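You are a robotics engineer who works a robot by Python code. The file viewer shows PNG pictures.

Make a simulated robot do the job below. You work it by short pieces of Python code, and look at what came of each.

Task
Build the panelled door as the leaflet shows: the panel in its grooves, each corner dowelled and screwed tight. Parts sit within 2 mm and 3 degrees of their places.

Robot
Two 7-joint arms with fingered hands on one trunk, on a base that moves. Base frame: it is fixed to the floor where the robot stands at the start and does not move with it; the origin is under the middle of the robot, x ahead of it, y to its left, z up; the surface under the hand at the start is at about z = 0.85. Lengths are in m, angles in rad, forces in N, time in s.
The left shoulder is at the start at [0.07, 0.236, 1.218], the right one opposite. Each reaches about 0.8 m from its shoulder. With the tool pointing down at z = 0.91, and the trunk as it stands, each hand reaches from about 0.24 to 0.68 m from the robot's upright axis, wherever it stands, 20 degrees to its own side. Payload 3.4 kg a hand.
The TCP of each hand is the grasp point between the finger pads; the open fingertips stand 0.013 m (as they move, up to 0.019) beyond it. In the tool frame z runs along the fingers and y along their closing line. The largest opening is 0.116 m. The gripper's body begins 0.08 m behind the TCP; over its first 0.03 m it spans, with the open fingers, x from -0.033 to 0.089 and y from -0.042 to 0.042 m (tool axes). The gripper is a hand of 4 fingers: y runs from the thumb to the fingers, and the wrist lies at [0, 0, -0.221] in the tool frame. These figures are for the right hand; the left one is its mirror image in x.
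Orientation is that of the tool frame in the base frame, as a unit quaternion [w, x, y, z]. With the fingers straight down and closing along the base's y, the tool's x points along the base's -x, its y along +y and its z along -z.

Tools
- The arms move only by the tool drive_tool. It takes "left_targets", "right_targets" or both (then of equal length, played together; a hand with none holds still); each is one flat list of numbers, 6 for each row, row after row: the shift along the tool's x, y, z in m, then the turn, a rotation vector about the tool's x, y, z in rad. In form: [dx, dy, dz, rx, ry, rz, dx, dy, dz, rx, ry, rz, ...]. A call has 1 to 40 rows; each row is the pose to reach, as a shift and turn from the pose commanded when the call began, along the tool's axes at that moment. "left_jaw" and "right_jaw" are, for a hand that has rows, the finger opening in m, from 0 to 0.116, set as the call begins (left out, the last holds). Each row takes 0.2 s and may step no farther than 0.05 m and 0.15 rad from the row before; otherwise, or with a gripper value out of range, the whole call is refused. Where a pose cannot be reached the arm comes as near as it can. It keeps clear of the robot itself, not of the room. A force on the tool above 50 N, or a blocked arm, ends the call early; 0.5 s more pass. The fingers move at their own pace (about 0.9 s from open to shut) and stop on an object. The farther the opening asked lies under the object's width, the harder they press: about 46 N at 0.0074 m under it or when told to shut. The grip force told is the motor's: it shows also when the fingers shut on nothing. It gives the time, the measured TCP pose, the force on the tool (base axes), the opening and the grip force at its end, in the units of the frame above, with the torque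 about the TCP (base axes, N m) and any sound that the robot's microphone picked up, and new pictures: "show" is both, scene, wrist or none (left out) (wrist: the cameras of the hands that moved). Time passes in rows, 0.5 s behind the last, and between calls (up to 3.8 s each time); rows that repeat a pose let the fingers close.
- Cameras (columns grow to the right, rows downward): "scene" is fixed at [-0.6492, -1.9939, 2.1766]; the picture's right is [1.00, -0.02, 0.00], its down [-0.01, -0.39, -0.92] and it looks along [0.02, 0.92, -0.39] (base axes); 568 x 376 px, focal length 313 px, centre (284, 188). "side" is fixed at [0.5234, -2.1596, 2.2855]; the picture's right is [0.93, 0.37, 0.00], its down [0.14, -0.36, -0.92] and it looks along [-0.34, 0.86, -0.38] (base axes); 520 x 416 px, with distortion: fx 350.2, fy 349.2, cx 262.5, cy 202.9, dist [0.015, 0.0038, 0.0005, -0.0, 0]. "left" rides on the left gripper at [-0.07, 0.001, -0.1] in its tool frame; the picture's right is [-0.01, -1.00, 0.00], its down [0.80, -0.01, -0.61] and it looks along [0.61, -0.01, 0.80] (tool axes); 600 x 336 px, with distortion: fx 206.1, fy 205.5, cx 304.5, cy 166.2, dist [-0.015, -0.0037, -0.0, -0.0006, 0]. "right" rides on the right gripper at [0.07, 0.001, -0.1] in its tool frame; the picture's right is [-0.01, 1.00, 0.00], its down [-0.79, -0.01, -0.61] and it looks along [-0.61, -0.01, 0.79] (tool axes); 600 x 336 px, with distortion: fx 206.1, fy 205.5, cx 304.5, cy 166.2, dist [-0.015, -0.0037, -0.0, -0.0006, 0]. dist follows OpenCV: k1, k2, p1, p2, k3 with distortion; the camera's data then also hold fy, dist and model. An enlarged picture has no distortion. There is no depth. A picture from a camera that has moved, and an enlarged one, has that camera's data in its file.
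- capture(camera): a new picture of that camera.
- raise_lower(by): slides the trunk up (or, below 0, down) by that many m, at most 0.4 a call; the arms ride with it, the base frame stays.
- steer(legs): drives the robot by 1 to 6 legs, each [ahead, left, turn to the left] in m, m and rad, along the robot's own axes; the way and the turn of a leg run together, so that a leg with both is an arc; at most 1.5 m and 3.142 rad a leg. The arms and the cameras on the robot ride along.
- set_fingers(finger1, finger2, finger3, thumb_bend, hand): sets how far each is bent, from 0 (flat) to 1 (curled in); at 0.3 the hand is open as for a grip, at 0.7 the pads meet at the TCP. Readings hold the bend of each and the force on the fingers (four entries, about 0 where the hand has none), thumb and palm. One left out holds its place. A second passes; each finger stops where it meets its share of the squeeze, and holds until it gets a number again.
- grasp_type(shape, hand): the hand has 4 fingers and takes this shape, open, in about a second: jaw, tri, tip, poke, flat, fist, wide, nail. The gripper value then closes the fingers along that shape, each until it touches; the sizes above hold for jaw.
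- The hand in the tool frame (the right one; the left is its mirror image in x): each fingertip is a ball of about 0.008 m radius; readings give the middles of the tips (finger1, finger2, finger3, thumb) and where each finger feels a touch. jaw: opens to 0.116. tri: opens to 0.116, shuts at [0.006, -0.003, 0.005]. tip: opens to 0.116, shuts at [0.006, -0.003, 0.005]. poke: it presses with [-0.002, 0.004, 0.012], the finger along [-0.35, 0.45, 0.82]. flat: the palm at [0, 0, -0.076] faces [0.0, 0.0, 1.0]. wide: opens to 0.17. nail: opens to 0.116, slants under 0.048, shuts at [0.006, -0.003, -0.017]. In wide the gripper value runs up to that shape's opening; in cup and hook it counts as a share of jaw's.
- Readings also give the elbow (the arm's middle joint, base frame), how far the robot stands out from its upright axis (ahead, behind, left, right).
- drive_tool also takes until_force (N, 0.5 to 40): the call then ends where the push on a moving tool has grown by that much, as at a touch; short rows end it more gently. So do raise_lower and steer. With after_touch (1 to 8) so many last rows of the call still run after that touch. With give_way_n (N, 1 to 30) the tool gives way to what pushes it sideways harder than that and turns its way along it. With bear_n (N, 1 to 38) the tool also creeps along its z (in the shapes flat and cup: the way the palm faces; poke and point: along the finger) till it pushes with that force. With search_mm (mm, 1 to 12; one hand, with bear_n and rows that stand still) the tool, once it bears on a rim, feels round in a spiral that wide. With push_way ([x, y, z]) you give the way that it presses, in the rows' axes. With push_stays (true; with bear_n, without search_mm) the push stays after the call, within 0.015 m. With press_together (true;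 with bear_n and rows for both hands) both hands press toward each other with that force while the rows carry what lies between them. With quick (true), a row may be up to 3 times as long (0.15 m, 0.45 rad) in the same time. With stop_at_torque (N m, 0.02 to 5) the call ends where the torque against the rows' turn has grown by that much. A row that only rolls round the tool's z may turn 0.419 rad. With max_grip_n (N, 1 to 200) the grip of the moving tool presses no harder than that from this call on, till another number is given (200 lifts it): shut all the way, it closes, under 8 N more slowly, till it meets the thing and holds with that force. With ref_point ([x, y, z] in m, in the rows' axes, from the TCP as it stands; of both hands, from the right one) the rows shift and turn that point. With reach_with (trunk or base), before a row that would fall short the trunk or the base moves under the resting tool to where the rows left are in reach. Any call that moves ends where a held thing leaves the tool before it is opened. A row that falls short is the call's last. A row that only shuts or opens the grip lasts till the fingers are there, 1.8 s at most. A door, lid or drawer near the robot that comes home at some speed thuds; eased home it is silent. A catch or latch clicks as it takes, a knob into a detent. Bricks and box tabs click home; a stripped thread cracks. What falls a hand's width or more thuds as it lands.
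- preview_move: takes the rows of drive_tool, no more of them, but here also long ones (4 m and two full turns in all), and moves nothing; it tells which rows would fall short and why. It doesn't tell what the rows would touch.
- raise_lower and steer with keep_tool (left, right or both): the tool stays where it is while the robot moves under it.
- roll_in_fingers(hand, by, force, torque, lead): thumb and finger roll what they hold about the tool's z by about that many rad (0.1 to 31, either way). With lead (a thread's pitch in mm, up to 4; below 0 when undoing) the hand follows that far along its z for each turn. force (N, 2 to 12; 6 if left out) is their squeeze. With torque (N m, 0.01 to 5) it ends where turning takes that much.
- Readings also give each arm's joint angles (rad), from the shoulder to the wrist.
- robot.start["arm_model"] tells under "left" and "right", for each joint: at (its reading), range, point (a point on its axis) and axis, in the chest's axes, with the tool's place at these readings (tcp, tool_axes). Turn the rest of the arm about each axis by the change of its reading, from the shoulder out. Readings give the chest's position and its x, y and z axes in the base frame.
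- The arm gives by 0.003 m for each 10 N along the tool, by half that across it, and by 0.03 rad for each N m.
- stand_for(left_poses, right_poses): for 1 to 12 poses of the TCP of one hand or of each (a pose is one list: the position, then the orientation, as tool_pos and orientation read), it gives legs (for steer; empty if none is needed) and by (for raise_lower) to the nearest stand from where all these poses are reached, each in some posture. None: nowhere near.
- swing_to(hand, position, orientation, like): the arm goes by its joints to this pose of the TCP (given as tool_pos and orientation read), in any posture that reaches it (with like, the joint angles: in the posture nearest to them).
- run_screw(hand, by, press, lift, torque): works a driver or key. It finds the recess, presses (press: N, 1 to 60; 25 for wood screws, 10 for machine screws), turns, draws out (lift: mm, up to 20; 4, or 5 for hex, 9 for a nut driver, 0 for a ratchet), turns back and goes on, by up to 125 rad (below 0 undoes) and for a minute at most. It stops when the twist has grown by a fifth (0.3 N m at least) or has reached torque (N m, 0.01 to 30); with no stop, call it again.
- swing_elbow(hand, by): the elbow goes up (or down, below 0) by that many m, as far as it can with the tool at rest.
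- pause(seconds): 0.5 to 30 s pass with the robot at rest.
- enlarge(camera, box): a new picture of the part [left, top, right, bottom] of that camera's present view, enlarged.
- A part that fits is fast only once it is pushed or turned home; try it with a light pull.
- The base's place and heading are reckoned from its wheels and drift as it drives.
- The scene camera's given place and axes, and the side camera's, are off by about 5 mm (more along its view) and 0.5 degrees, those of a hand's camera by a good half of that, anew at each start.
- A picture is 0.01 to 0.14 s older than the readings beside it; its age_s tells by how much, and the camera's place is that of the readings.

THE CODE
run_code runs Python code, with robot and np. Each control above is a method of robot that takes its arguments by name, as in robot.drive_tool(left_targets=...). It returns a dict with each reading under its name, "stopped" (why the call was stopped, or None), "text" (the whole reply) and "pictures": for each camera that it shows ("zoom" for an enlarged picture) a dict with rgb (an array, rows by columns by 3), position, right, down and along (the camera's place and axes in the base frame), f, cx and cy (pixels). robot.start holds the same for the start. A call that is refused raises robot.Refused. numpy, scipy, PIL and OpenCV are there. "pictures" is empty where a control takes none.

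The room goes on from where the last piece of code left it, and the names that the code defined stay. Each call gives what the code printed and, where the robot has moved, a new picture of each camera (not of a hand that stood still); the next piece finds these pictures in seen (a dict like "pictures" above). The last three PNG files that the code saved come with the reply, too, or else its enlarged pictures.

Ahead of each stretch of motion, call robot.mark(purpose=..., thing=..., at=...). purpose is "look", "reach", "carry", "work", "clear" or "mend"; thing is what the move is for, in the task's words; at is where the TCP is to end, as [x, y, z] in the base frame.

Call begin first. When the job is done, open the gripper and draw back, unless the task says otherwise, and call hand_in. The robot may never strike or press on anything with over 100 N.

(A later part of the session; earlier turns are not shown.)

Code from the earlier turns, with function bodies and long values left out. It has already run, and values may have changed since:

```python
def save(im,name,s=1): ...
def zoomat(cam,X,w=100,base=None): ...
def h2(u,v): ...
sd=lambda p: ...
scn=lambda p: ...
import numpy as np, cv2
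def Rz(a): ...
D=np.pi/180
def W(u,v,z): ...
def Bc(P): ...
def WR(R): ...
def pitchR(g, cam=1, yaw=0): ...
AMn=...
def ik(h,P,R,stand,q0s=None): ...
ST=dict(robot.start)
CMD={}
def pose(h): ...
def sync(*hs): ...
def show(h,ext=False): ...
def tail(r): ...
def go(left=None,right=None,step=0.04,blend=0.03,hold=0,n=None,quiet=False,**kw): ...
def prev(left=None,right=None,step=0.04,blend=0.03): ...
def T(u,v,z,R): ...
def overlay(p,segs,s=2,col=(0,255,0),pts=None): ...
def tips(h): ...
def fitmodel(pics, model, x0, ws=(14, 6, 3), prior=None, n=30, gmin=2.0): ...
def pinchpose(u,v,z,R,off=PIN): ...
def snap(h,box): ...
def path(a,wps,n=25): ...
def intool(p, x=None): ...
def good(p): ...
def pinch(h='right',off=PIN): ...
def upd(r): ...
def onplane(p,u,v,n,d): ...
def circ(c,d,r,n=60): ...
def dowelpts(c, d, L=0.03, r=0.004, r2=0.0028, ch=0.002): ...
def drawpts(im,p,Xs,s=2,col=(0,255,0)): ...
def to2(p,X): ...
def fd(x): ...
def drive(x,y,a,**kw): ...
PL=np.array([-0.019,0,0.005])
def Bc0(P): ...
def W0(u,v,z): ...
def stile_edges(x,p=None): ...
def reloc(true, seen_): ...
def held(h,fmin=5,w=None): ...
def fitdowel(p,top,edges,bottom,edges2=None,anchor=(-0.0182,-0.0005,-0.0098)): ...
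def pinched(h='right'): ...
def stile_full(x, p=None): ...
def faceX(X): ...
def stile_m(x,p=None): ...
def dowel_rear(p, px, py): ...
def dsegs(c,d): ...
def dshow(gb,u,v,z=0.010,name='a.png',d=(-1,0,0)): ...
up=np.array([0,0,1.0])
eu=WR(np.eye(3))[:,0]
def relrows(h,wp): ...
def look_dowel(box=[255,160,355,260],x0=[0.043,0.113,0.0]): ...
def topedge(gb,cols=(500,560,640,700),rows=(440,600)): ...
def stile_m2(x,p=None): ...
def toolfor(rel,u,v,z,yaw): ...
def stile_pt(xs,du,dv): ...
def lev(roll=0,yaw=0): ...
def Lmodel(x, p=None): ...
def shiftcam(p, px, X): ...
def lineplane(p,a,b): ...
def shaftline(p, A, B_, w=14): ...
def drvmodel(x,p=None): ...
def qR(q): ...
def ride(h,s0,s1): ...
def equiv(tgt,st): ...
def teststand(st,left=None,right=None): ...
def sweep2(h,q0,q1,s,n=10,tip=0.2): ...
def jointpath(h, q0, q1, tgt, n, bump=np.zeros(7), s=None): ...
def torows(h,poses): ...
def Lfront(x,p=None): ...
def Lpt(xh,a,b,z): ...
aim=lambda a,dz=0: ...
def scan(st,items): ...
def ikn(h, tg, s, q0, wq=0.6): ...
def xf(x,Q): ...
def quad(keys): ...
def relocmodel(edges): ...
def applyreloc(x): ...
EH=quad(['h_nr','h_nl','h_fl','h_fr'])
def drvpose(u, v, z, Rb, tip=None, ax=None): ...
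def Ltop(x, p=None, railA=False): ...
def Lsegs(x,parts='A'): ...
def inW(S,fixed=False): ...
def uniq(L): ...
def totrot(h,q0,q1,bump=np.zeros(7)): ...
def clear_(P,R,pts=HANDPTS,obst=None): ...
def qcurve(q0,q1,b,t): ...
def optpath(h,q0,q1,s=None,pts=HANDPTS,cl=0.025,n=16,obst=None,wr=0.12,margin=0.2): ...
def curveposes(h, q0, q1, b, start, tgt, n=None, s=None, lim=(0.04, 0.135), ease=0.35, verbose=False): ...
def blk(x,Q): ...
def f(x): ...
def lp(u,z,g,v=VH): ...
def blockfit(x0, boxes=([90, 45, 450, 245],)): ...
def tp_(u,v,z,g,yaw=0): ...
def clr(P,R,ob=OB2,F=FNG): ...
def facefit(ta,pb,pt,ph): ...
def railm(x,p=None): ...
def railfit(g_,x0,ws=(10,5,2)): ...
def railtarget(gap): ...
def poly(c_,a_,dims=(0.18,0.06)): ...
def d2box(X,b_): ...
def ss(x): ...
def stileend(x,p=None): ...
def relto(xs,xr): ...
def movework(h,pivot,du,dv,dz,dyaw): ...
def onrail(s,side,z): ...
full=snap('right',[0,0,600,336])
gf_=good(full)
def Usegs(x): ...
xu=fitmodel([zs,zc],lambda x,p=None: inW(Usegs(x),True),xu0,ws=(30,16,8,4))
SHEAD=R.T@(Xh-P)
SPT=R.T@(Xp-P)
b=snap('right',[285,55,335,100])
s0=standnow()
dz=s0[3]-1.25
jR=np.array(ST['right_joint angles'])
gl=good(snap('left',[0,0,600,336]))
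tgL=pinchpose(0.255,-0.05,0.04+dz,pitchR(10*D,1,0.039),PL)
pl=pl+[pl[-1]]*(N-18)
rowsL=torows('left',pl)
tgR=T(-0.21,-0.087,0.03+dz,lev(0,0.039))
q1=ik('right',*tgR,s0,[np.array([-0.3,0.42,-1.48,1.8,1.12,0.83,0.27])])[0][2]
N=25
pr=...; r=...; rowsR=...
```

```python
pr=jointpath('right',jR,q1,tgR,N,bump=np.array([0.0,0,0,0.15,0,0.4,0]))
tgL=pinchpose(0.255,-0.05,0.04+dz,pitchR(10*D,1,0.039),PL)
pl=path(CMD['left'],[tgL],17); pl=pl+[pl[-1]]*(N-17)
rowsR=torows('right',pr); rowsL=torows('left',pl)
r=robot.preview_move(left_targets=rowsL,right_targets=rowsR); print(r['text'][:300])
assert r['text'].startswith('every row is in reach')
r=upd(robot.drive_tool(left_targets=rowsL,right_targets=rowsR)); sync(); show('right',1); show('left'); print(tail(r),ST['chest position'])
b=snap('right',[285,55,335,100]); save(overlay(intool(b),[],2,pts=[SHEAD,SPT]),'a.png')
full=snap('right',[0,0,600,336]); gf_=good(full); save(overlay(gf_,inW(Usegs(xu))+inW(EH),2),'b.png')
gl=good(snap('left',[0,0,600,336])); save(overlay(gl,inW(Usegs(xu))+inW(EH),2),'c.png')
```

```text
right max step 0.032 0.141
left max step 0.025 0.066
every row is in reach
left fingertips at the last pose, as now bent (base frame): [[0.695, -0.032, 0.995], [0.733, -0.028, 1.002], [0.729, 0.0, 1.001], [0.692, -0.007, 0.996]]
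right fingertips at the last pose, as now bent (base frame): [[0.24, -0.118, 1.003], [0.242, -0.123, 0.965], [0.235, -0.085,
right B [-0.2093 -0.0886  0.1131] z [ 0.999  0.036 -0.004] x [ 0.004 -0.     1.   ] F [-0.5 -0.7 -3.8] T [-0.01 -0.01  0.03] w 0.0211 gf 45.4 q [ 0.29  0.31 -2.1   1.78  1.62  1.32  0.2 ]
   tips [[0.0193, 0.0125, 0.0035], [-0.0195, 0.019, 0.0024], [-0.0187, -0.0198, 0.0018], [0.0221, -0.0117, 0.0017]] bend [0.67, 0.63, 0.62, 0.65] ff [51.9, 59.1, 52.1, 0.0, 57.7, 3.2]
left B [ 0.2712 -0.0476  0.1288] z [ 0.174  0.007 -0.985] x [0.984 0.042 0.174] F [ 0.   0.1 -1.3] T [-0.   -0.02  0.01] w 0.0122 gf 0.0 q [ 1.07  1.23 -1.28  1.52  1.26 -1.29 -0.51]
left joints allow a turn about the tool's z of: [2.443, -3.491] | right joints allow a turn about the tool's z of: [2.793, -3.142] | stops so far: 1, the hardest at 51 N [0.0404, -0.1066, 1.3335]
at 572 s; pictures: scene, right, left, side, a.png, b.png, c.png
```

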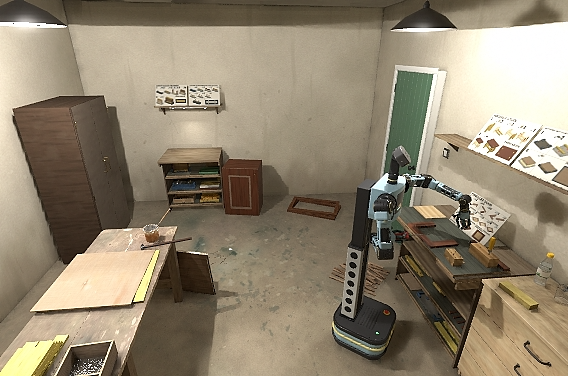

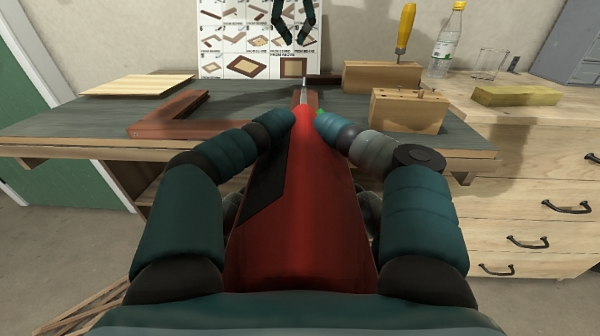

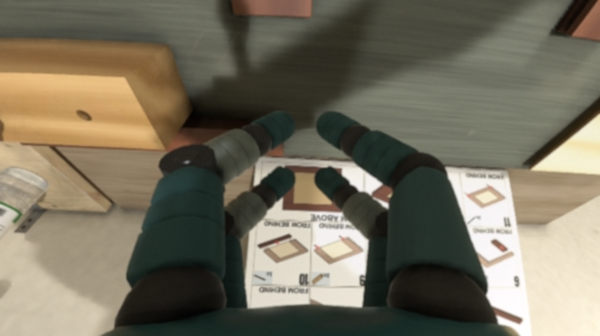

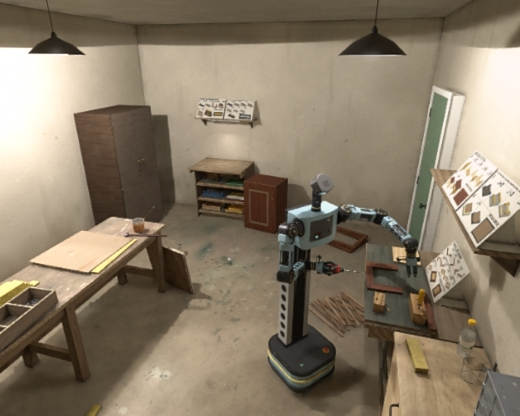

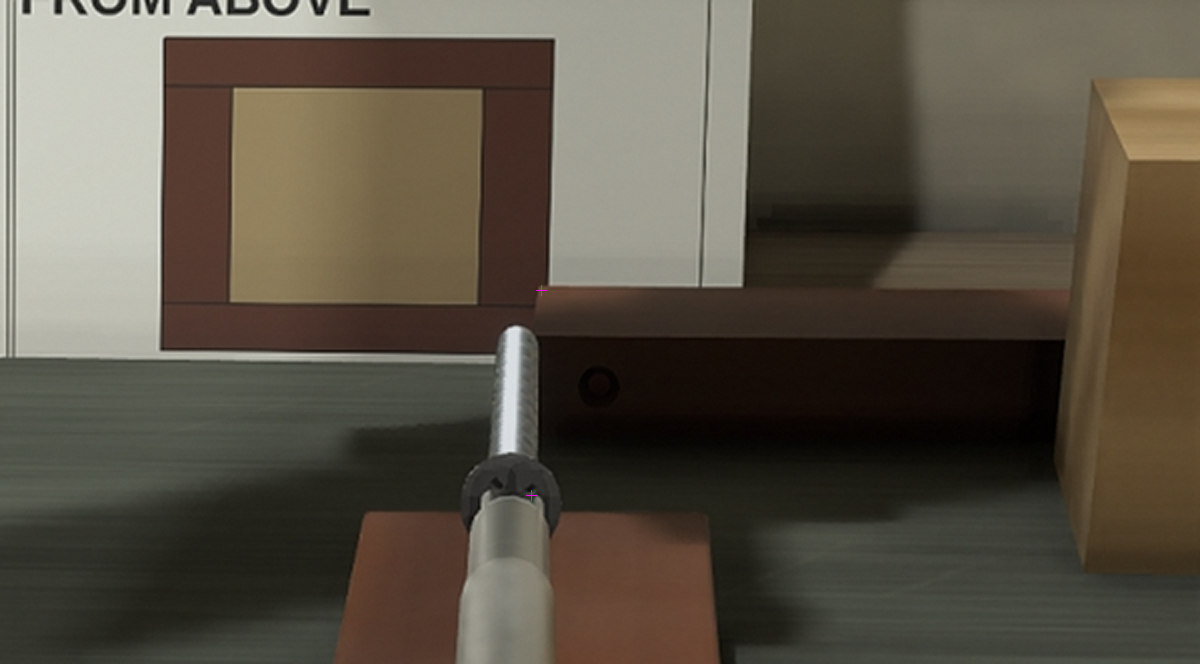

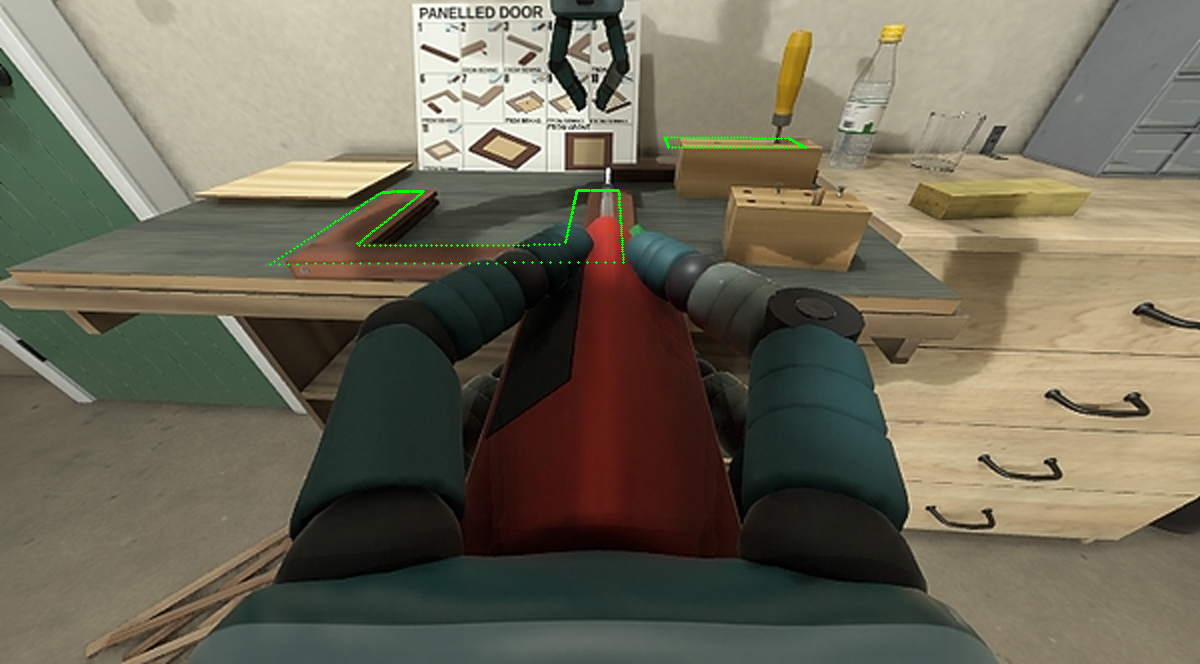

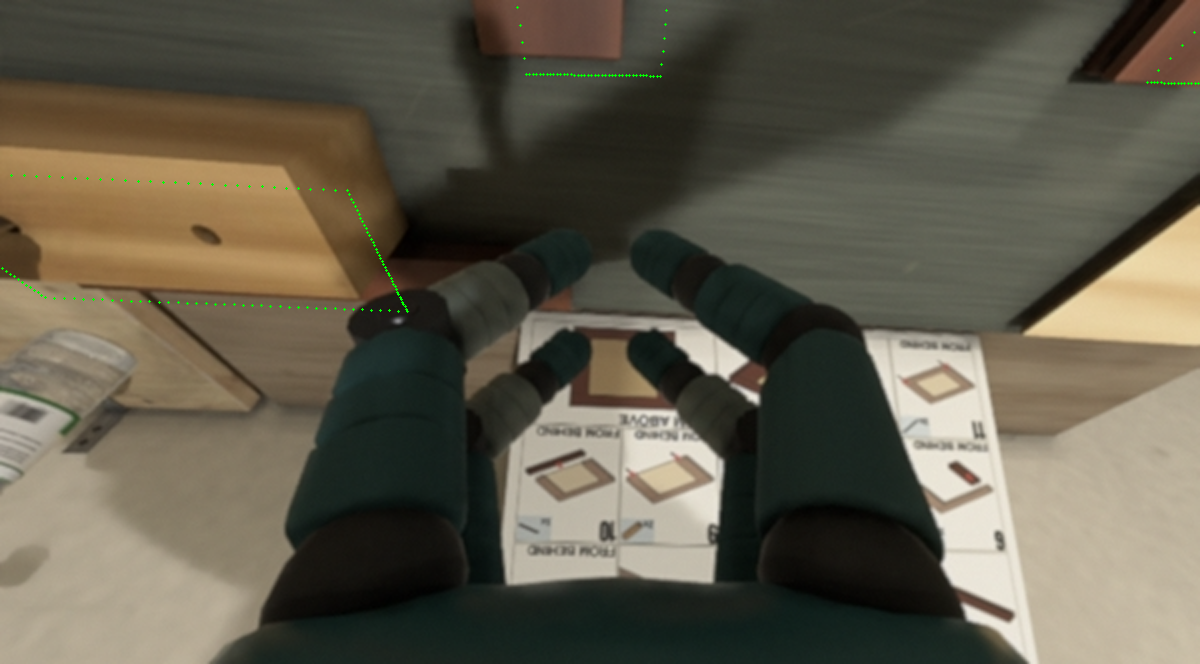

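```python
zs=sd(zoomat('side',W0(0.11,0.08,0.02),70)); zc=scn(zoomat('scene',W0(0.11,0.08,0.02),80))
xu=fitmodel([zs,zc],lambda x,p=None: inW(Usegs(x),True),xu,ws=(16,8,4))
E=list(Usegs(xu))+list(EH)
gl2=good(snap('left',[0,0,400,170])); gr2=good(snap('right',[110,50,470,150]))
x=fitmodel([gl,gf_],relocmodel(E),np.array([-0.007,-0.018,0.0]),ws=(8,5,3))
x=fitmodel([gl2,gr2],relocmodel(E),x,ws=(6,3,2))
save(overlay(gl2,relocmodel(E)(x),2),'a.png'); save(overlay(gr2,relocmodel(E)(x),2),'b.png')
```

```text
fit [-0.0029  0.2314  0.041 ] n 449 inl 293 med 0.56
fit [-0.0101 -0.0184 -0.0268] n 375 inl 283 med 0.51
fit [-0.0097 -0.018  -0.0344] n 362 inl 306 med 0.53
at 572 s; pictures: a.png, b.png
```

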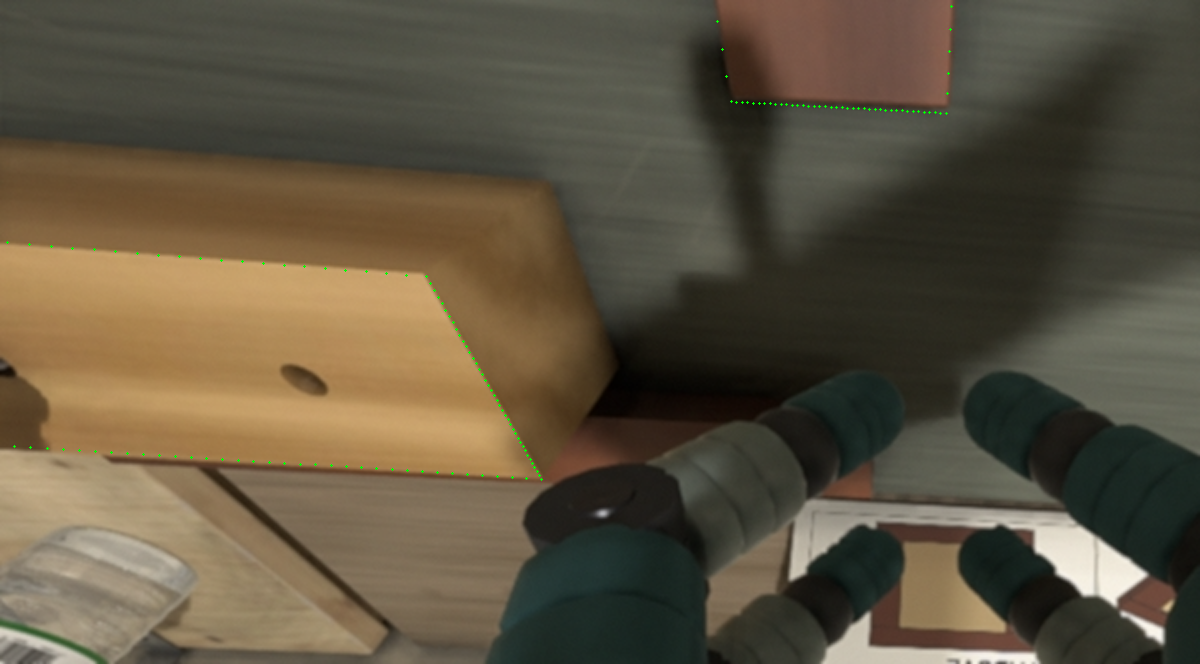

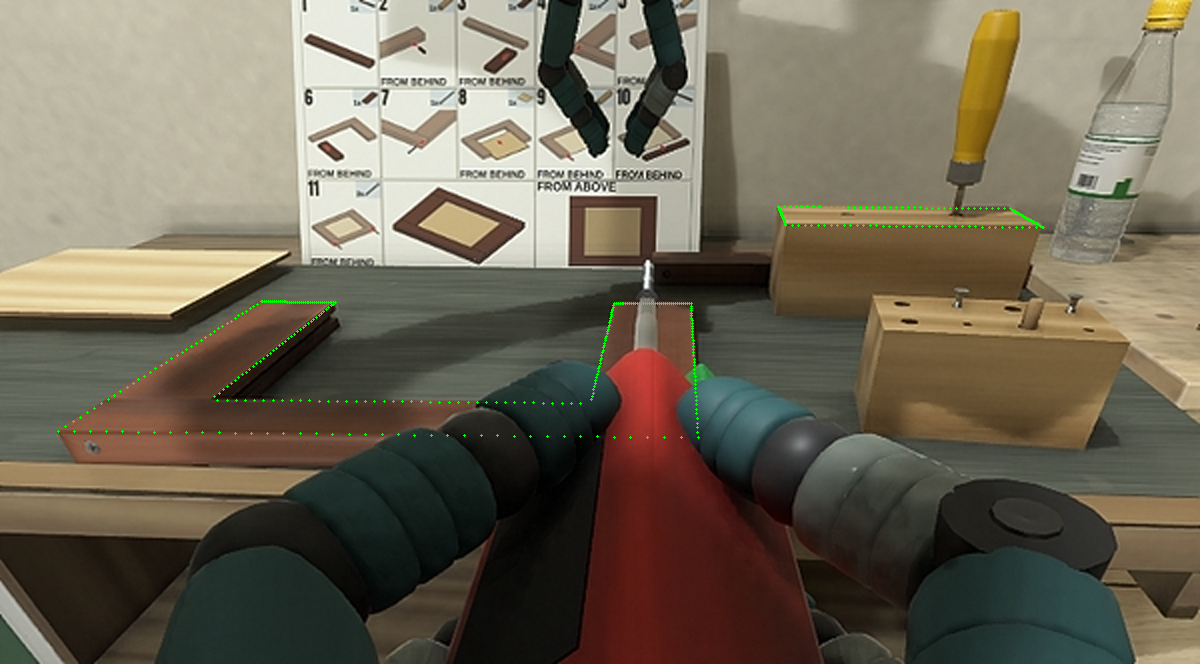

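```python
applyreloc(x); P,R=pose('right'); print(Bc(P+R@SPT), pinch('left',PL))
robot.mark(purpose='carry',thing='second screw to the right corner',at=list(P-0.0835*up))
r=upd(robot.raise_lower(by=-0.0835)); sync(); show('right'); show('left'); print(ST['chest position'])
b=snap('right',[255,30,385,110]); gb=good(b); save(overlay(gb,inW(Usegs(xu)),2),'a.png')
gw2=good(snap('right',[0,50,150,135])); save(overlay(gw2,inW(Usegs(xu)),2),'b.png')
zc=scn(zoomat('scene',W0(0.03,-0.07,0.02),40)); save(zc,'c.png',2)
```

```text
BF [ 0.4337 -0.0078  0.8715] 3.8997642324936304
[-0.0036 -0.0734  0.1124] [ 0.2572 -0.0283  0.1206]
right B [-0.2033 -0.0836  0.031 ] z [ 0.997  0.073 -0.004] x [0.004 0.    1.   ] F [-0.4 -0.5 -3.3] T [ 0.02 -0.07 -0.01] w 0.0211 gf 46.4 q [ 0.29  0.3  -2.1   1.79  1.63  1.32  0.2 ]
left B [ 0.2741 -0.0277  0.0466] z [ 0.173  0.013 -0.985] x [0.982 0.075 0.174] F [ 0.3 -0.7 -0.1] T [-0.01  0.03  0.02] w 0.0122 gf 0.1 q [ 1.09  1.23 -1.31  1.52  1.27 -1.28 -0.5 ]
[0.0411, -0.1075, 1.249]
at 574 s; pictures: scene, right, left, side, a.png, b.png, c.png
```

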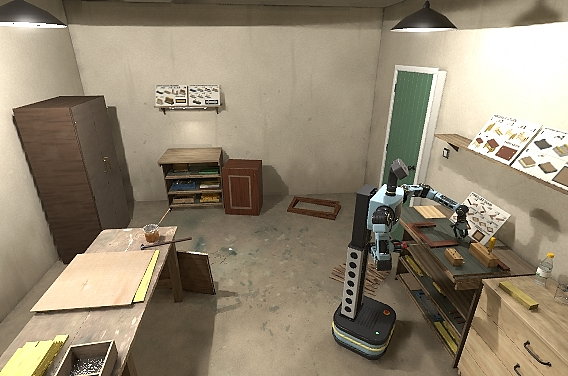

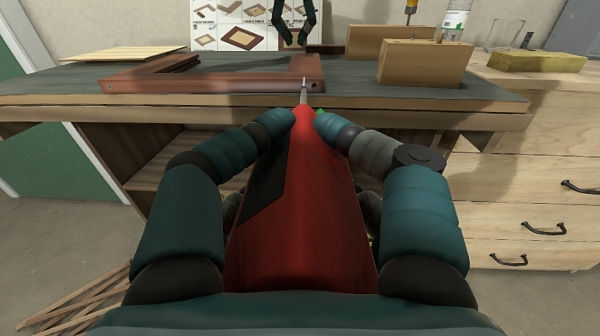

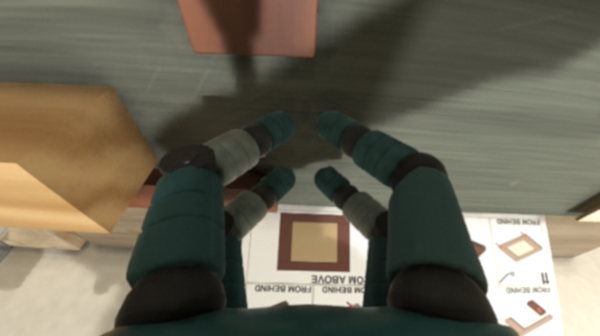

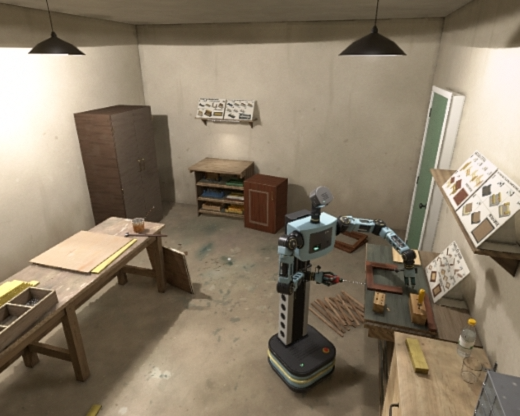

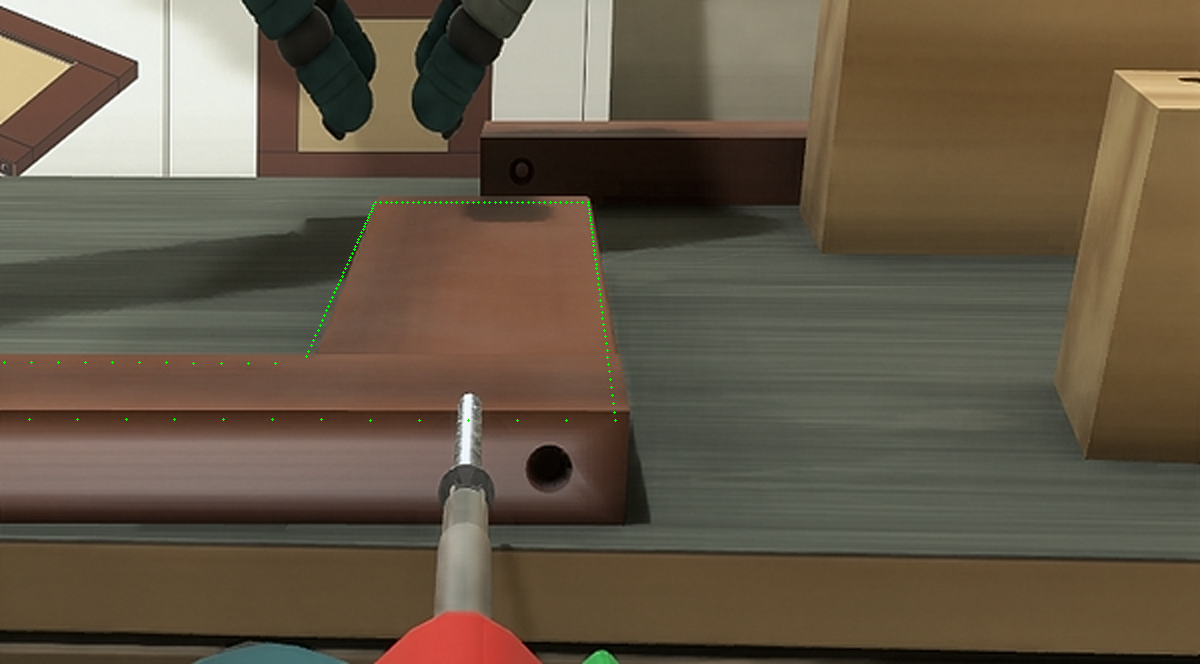

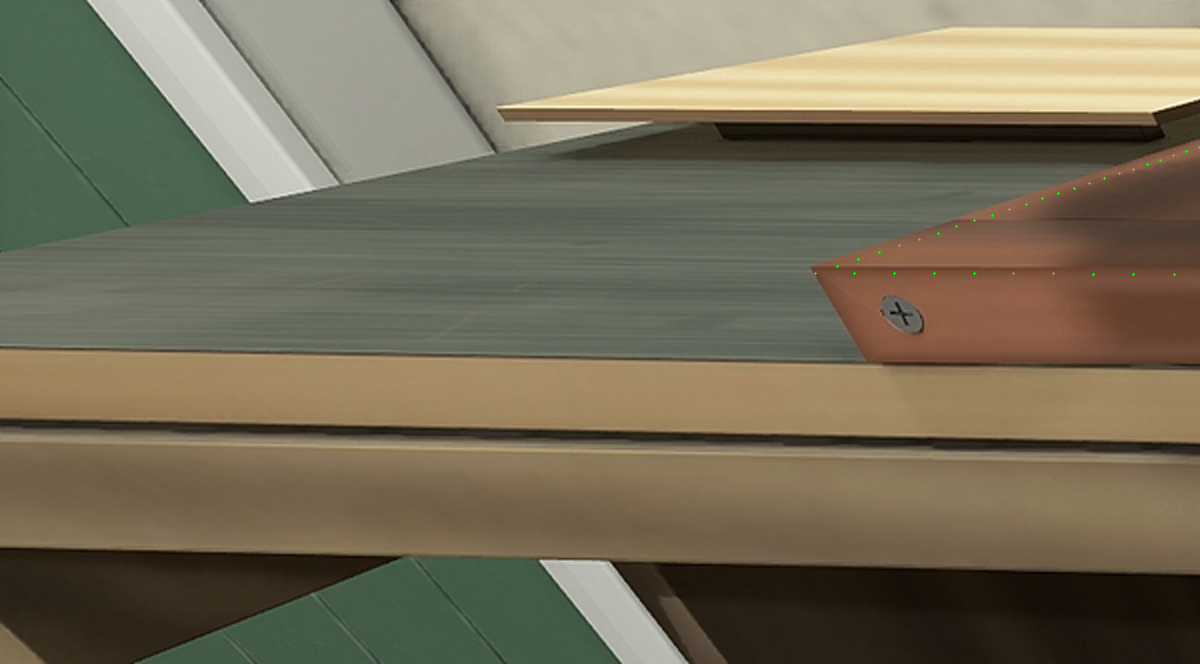

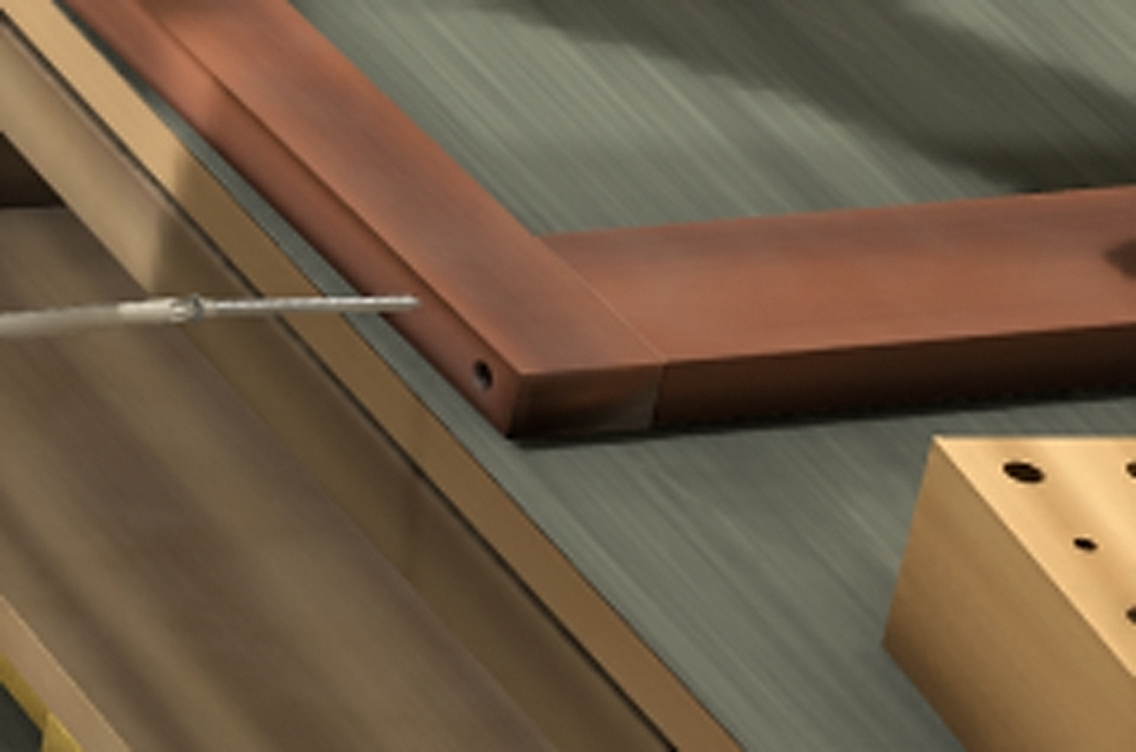

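```python
def Rfront(x,p=None):
    R_=WR(Rz(x[2])); c=W(x[0],x[1],x[3]); f=lambda a,b,z: c+R_@np.array([a,b,z])
    return [(f(0,0.025,0.02),f(0,0.32,0.02)),(f(0,0.02,0),f(0,0.32,0)),(f(0,-0.0145,0.003),f(0,-0.0145,0.02)),(f(0,0.3255,0.0),f(0,0.3255,0.02)),
            (f(0.05,-0.0145,0.02),f(0.22,-0.0145,0.02)),(f(0.05,0.0455,0.02),f(0.22,0.0455,0.02)),(f(0.22,-0.01,0.02),f(0.22,0.04,0.02)),(f(0.04,0.06,0.02),f(0.04,0.26,0.02))]
xh=np.array([0.010,-0.081,0.041,0.0])
xh=fitmodel([gb,gw2],Rfront,xh,ws=(12,8,4,3),prior=[1,1,1,0.01])
print('hole by pixel',Bc(onplane(gb,*h2(549,467),WR(Rz(xh[2]))[:,0],Lpt(xh,0,0,0)@WR(Rz(xh[2]))[:,0])),'model',Bc(Lpt(xh,0,0,0.01)))
save(overlay(gb,Rfront(xh),2,pts=[Lpt(xh,0,0,0.01)]+tips('left')),'a.png'); save(overlay(gw2,Rfront(xh),2),'b.png')
P,R=pose('right'); SPT=R.T@(onplane(gb,*h2(469,401),R[:,2],(P+R[:,2]*0.2005)@R[:,2])-P); SHEAD=R.T@(onplane(gb,*h2(466,492),R[:,2],(P+R[:,2]*0.1373)@R[:,2])-P); print(SPT,SHEAD)
gl2=good(snap('left',[120,0,480,200])); save(overlay(gl2,Rfront(xh),2),'c.png')
```

```text
fit [ 0.0113 -0.0826  0.0554  0.0014] n 129 inl 88 med 0.35
hole by pixel [ 0.0113 -0.0823  0.0116] model [ 0.0113 -0.0826  0.0114]
[-0.0037  0.      0.2005] [ 0.0003 -0.0002  0.1373]
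at 574 s; pictures: a.png, b.png, c.png
```

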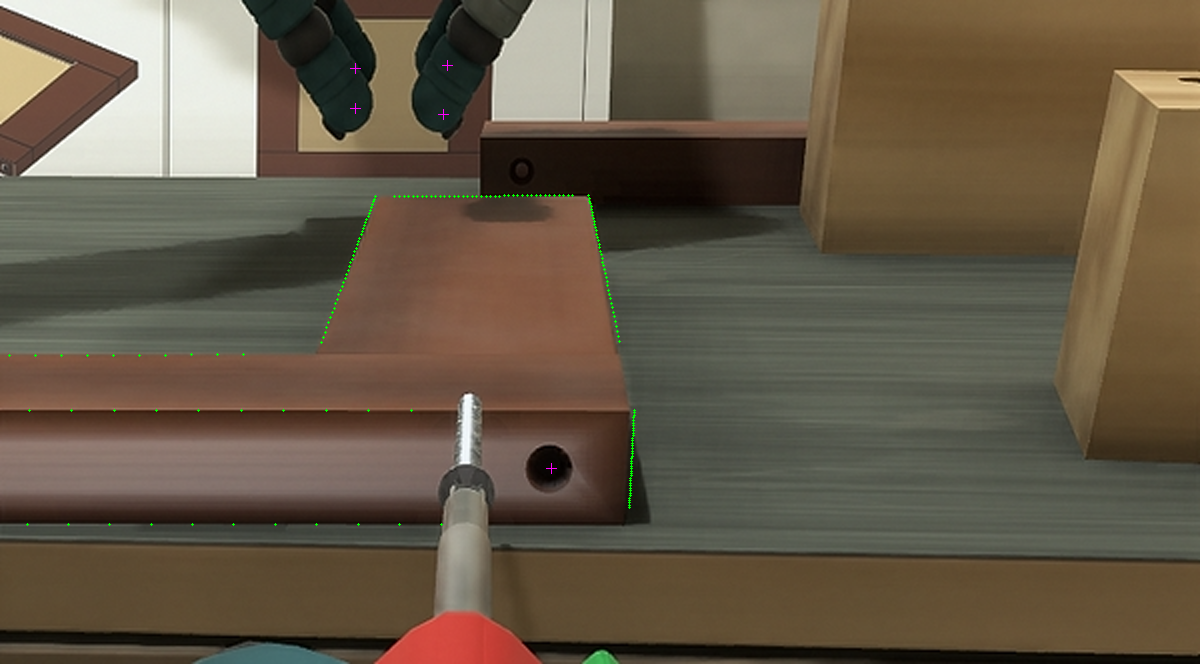

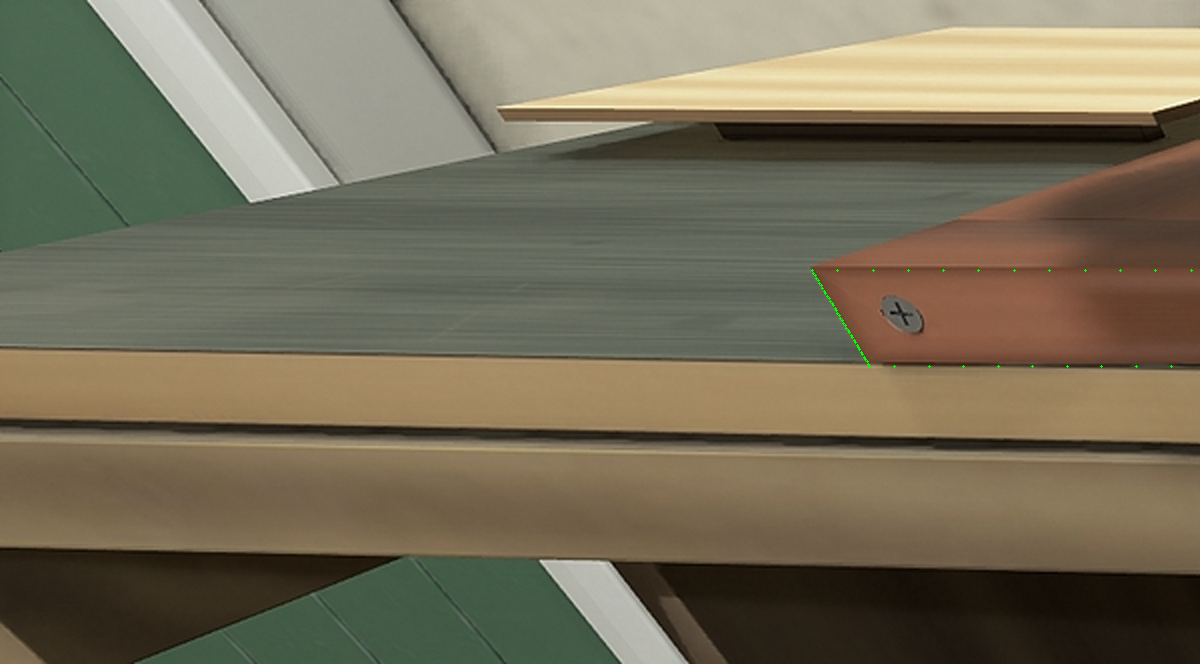

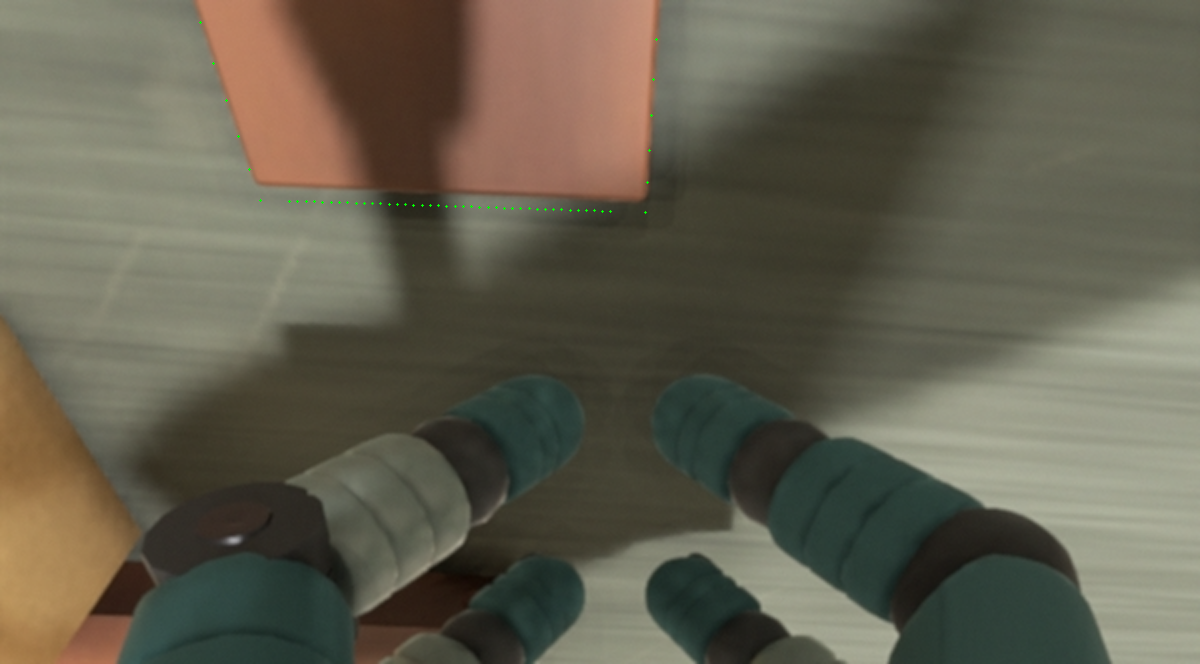

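```python
yw=0.052
Rr=WR(lev(0,yw)); aim=lambda a,dz=0: (Lpt(xh,a,0.0003,0.0098+dz)-Rr@SPT,Rr)
Rl=WR(pitchR(10*D,1,yw)); back=lambda a,z: (Lpt(xh,0.218+0.008+a,0.007,z-xh[3])-Rl@PL,Rl)
kw=dict(right=[aim(-0.012,0.008),aim(-0.005)],left=[back(0.014,0.024),back(0.007,0.0095),back(0.0025,0.0085)],step=0.012,blend=0.008)
r=prev(**kw); assert r['text'].startswith('every row is in reach')
r=prev(right=[aim(-0.005),aim(0.072,-0.004)]); assert r['text'].startswith('every row is in reach')
robot.mark(purpose='reach',thing='back the second rail, screw to its hole',at=list(aim(-0.005)[0]))
r=go(**kw,hold=1)
b=snap('right',[280,55,335,100]); gb=good(b); save(overlay(gb,Rfront(xh),2,pts=[Lpt(xh,0,0,0.01)]),'a.png')
zc=scn(zoomat('scene',W0(0.0,-0.08,0.012),14)); save(zc,'c.png',2)
save(snap('left',[200,40,420,200]),'b.png',2)
```

```text
every row is in reach | left fingertips at the last pose, as now bent (base frame): [[0.678, -0.067, 0.88], [0.715, -0.064, 0.887], [0.712, -0.036, 0.886], [0.675, -0.041, 0.881]] | right fingertips at the last pose, as now bent (base frame): [[0.252, -0.126, 0.904], [0.252, -0.132, 0.866], [0.247, -0.094, 0.866], [0.248, -0.102, 0.907]]
every row is in reach | right fingertips at the last pose, as now bent (base frame): [[0.328, -0.117, 0.9], [0.329, -0.123, 0.862], [0.323, -0.084, 0.862], [0.324, -0.093, 0.903]]
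left B [ 0.2572 -0.0623  0.0177] z [ 0.169  0.007 -0.986] x [0.984 0.054 0.169] F [ 0.2 -0.1  0.3] T [-0.02  0.    0.01] w 0.0127 gf 0.1 q [ 1.05  1.14 -1.33  1.51  1.21 -1.25 -0.43]
   err mm [ 0.4 -0.3  1. ] rot [-0.003  0.004  0.002]
right B [-0.1938 -0.0924  0.0138] z [ 0.999  0.051 -0.003] x [0.003 0.003 1.   ] F [ 0.6 -0.  -3.4] T [ 0.03 -0.04 -0.01] w 0.0209 gf 46.4 q [ 0.29  0.3  -2.08  1.72  1.62  1.32  0.26]
   err mm [ 0.1  0.5 -1.1] rot [-0.003  0.003 -0.001]
stopped: None | left joints allow a turn about the tool's z of: [2.618, -3.491] | right joints allow a turn about the tool's z of: [2.618, -3.316] | stops so far: 1, the hardest at 51 N
at 576 s; pictures: scene, right, left, side, a.png, c.png, b.png
```

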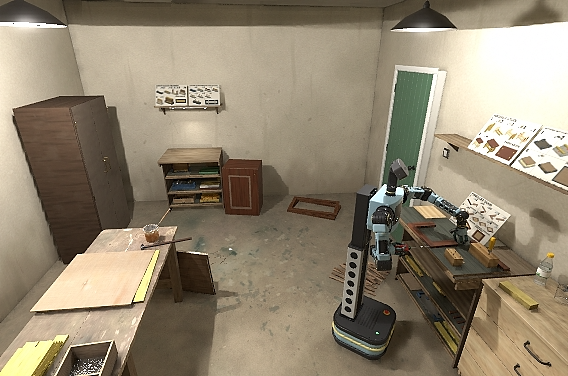

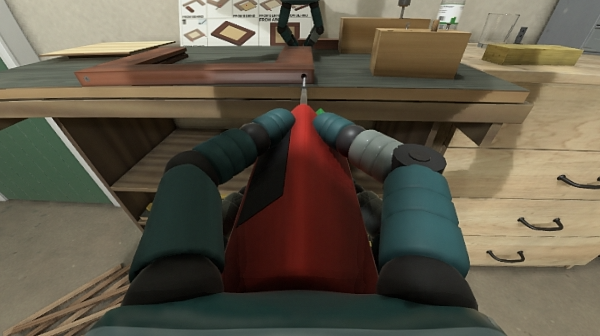

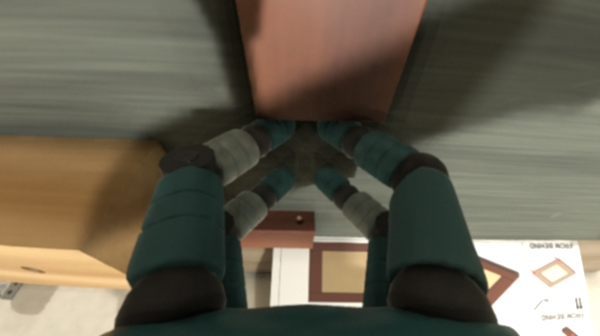

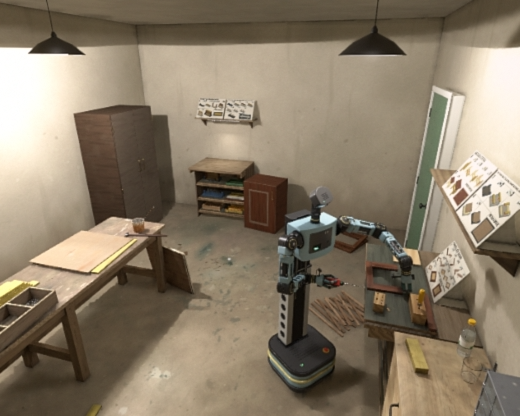

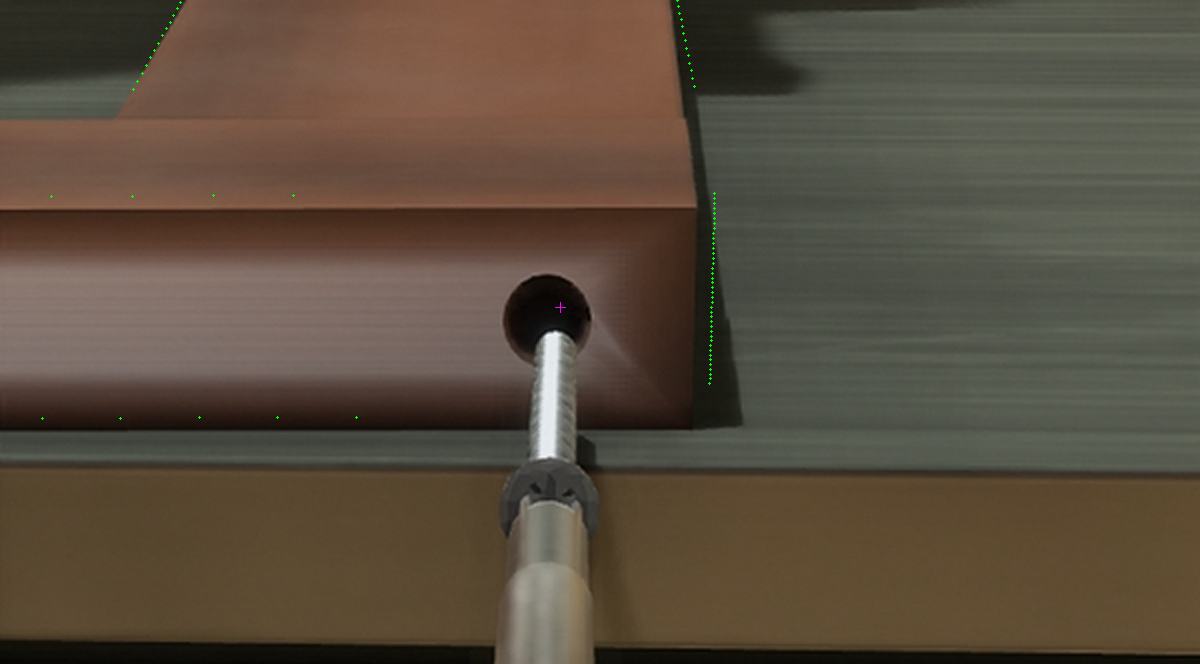

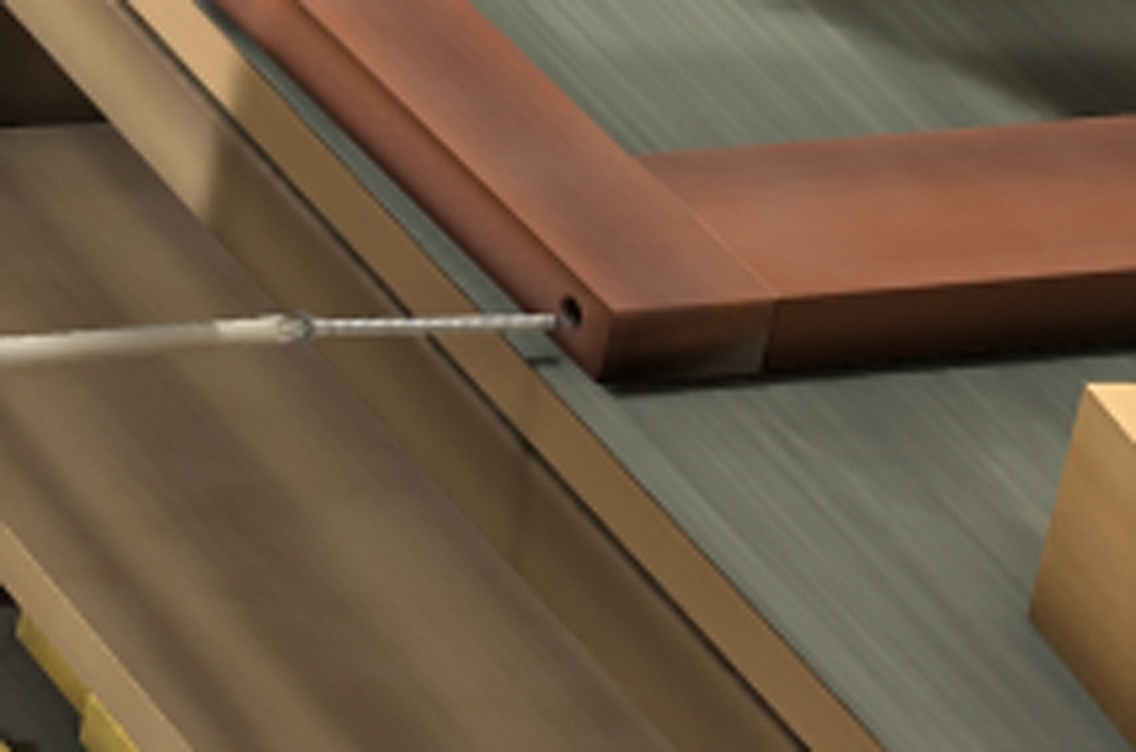

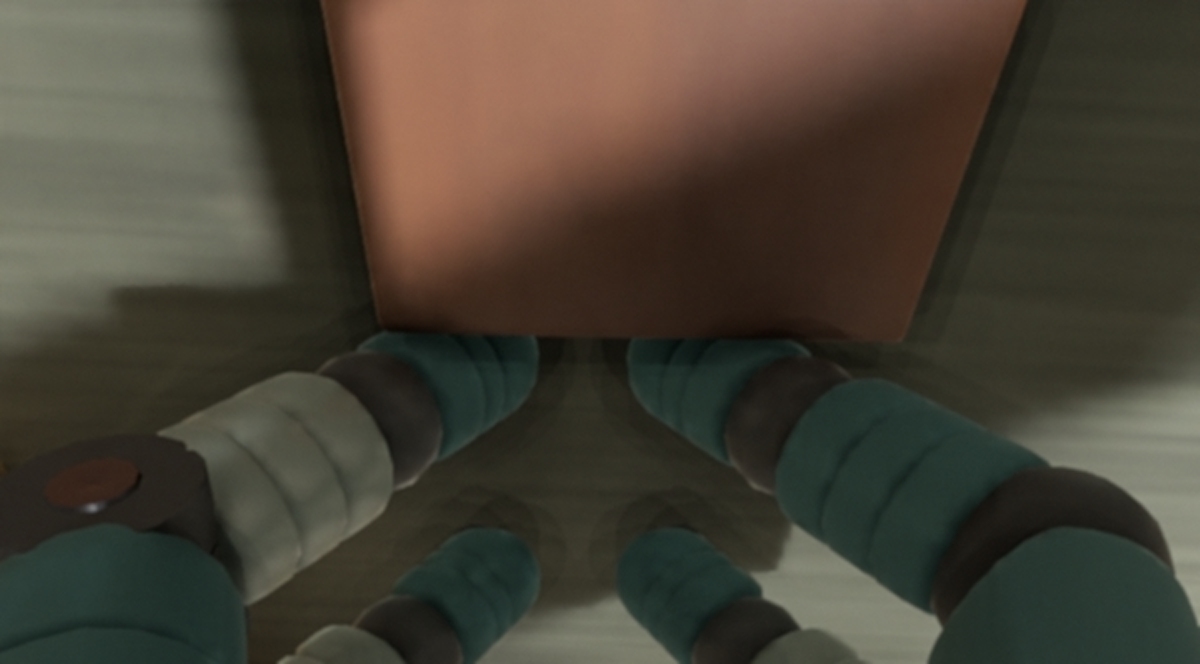

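```python
robot.mark(purpose='work',thing='feed the second screw into its hole',at=list(pose('right')[0]+0.034*eu))
sync()
cw=np.cos(yw); sw=np.sin(yw)
F=[(0.003,0.0007),(0.006,0.0007),(0.010,0.0),(0.014,-0.001),(0.019,-0.002),(0.024,-0.003),(0.029,-0.0035),(0.034,-0.0038)]
rowsR=relrows('right',[(a*cw,a*sw+0.0007,dz_) for a,dz_ in F])
rowsL=relrows('left',[(-0.003*min(1,(i+1)/3),0,-0.003*min(1,(i+1)/3)) for i in range(len(F))])
r=upd(robot.drive_tool(right_targets=rowsR,left_targets=rowsL,until_force=9)); sync(); show('right',1); show('left',1); print(r['stopped'],tail(r))
b=snap('right',[280,55,335,100]); gb=good(b); save(overlay(gb,Rfront(xh),2,pts=[Lpt(xh,0,0,0.01)]),'a.png')
zc=scn(zoomat('scene',W0(0.0,-0.08,0.012),14)); save(zc,'c.png',2)
zs=sd(zoomat('side',W0(0.02,-0.08,0.012),14)); save(zs,'b.png',2)
```

```text
right B [-0.1592 -0.0928  0.0099] z [ 0.999  0.051 -0.   ] x [-0.  0.  1.] F [-0.6 -0.4 -3.1] T [-0.01 -0.04  0.04] w 0.0209 gf 46.2 q [ 0.33  0.24 -2.04  1.66  1.68  1.27  0.27]
   tips [[0.0193, 0.0125, 0.0035], [-0.0195, 0.019, 0.0024], [-0.0187, -0.0198, 0.0018], [0.0212, -0.0115, 0.0026]] bend [0.67, 0.63, 0.62, 0.65] ff [50.1, 62.8, 55.6, 0.0, 66.3, 3.0]
left B [ 0.2556 -0.0611  0.0162] z [ 0.169  0.007 -0.986] x [0.984 0.052 0.169] F [ 1.5 -0.   4.8] T [ 0.04  0.08 -0.02] w 0.0123 gf 0.1 q [ 1.05  1.14 -1.33  1.51  1.21 -1.25 -0.42]
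   tips [[-0.0194, 0.0142, 0.0044], [0.0193, 0.0139, 0.0036], [0.0184, -0.0141, 0.004], [-0.0183, -0.0139, 0.0051]] bend [0.66, 0.66, 0.66, 0.66] ff [1.2, 0.0, 0.1, 0.0, 3.7, 0.0]
None left joints allow a turn about the tool's z of: [2.618, -3.491] | right joints allow a turn about the tool's z of: [2.618, -3.491] | stops so far: 1, the hardest at 51 N
at 578 s; pictures: scene, right, side, a.png, c.png, b.png
```

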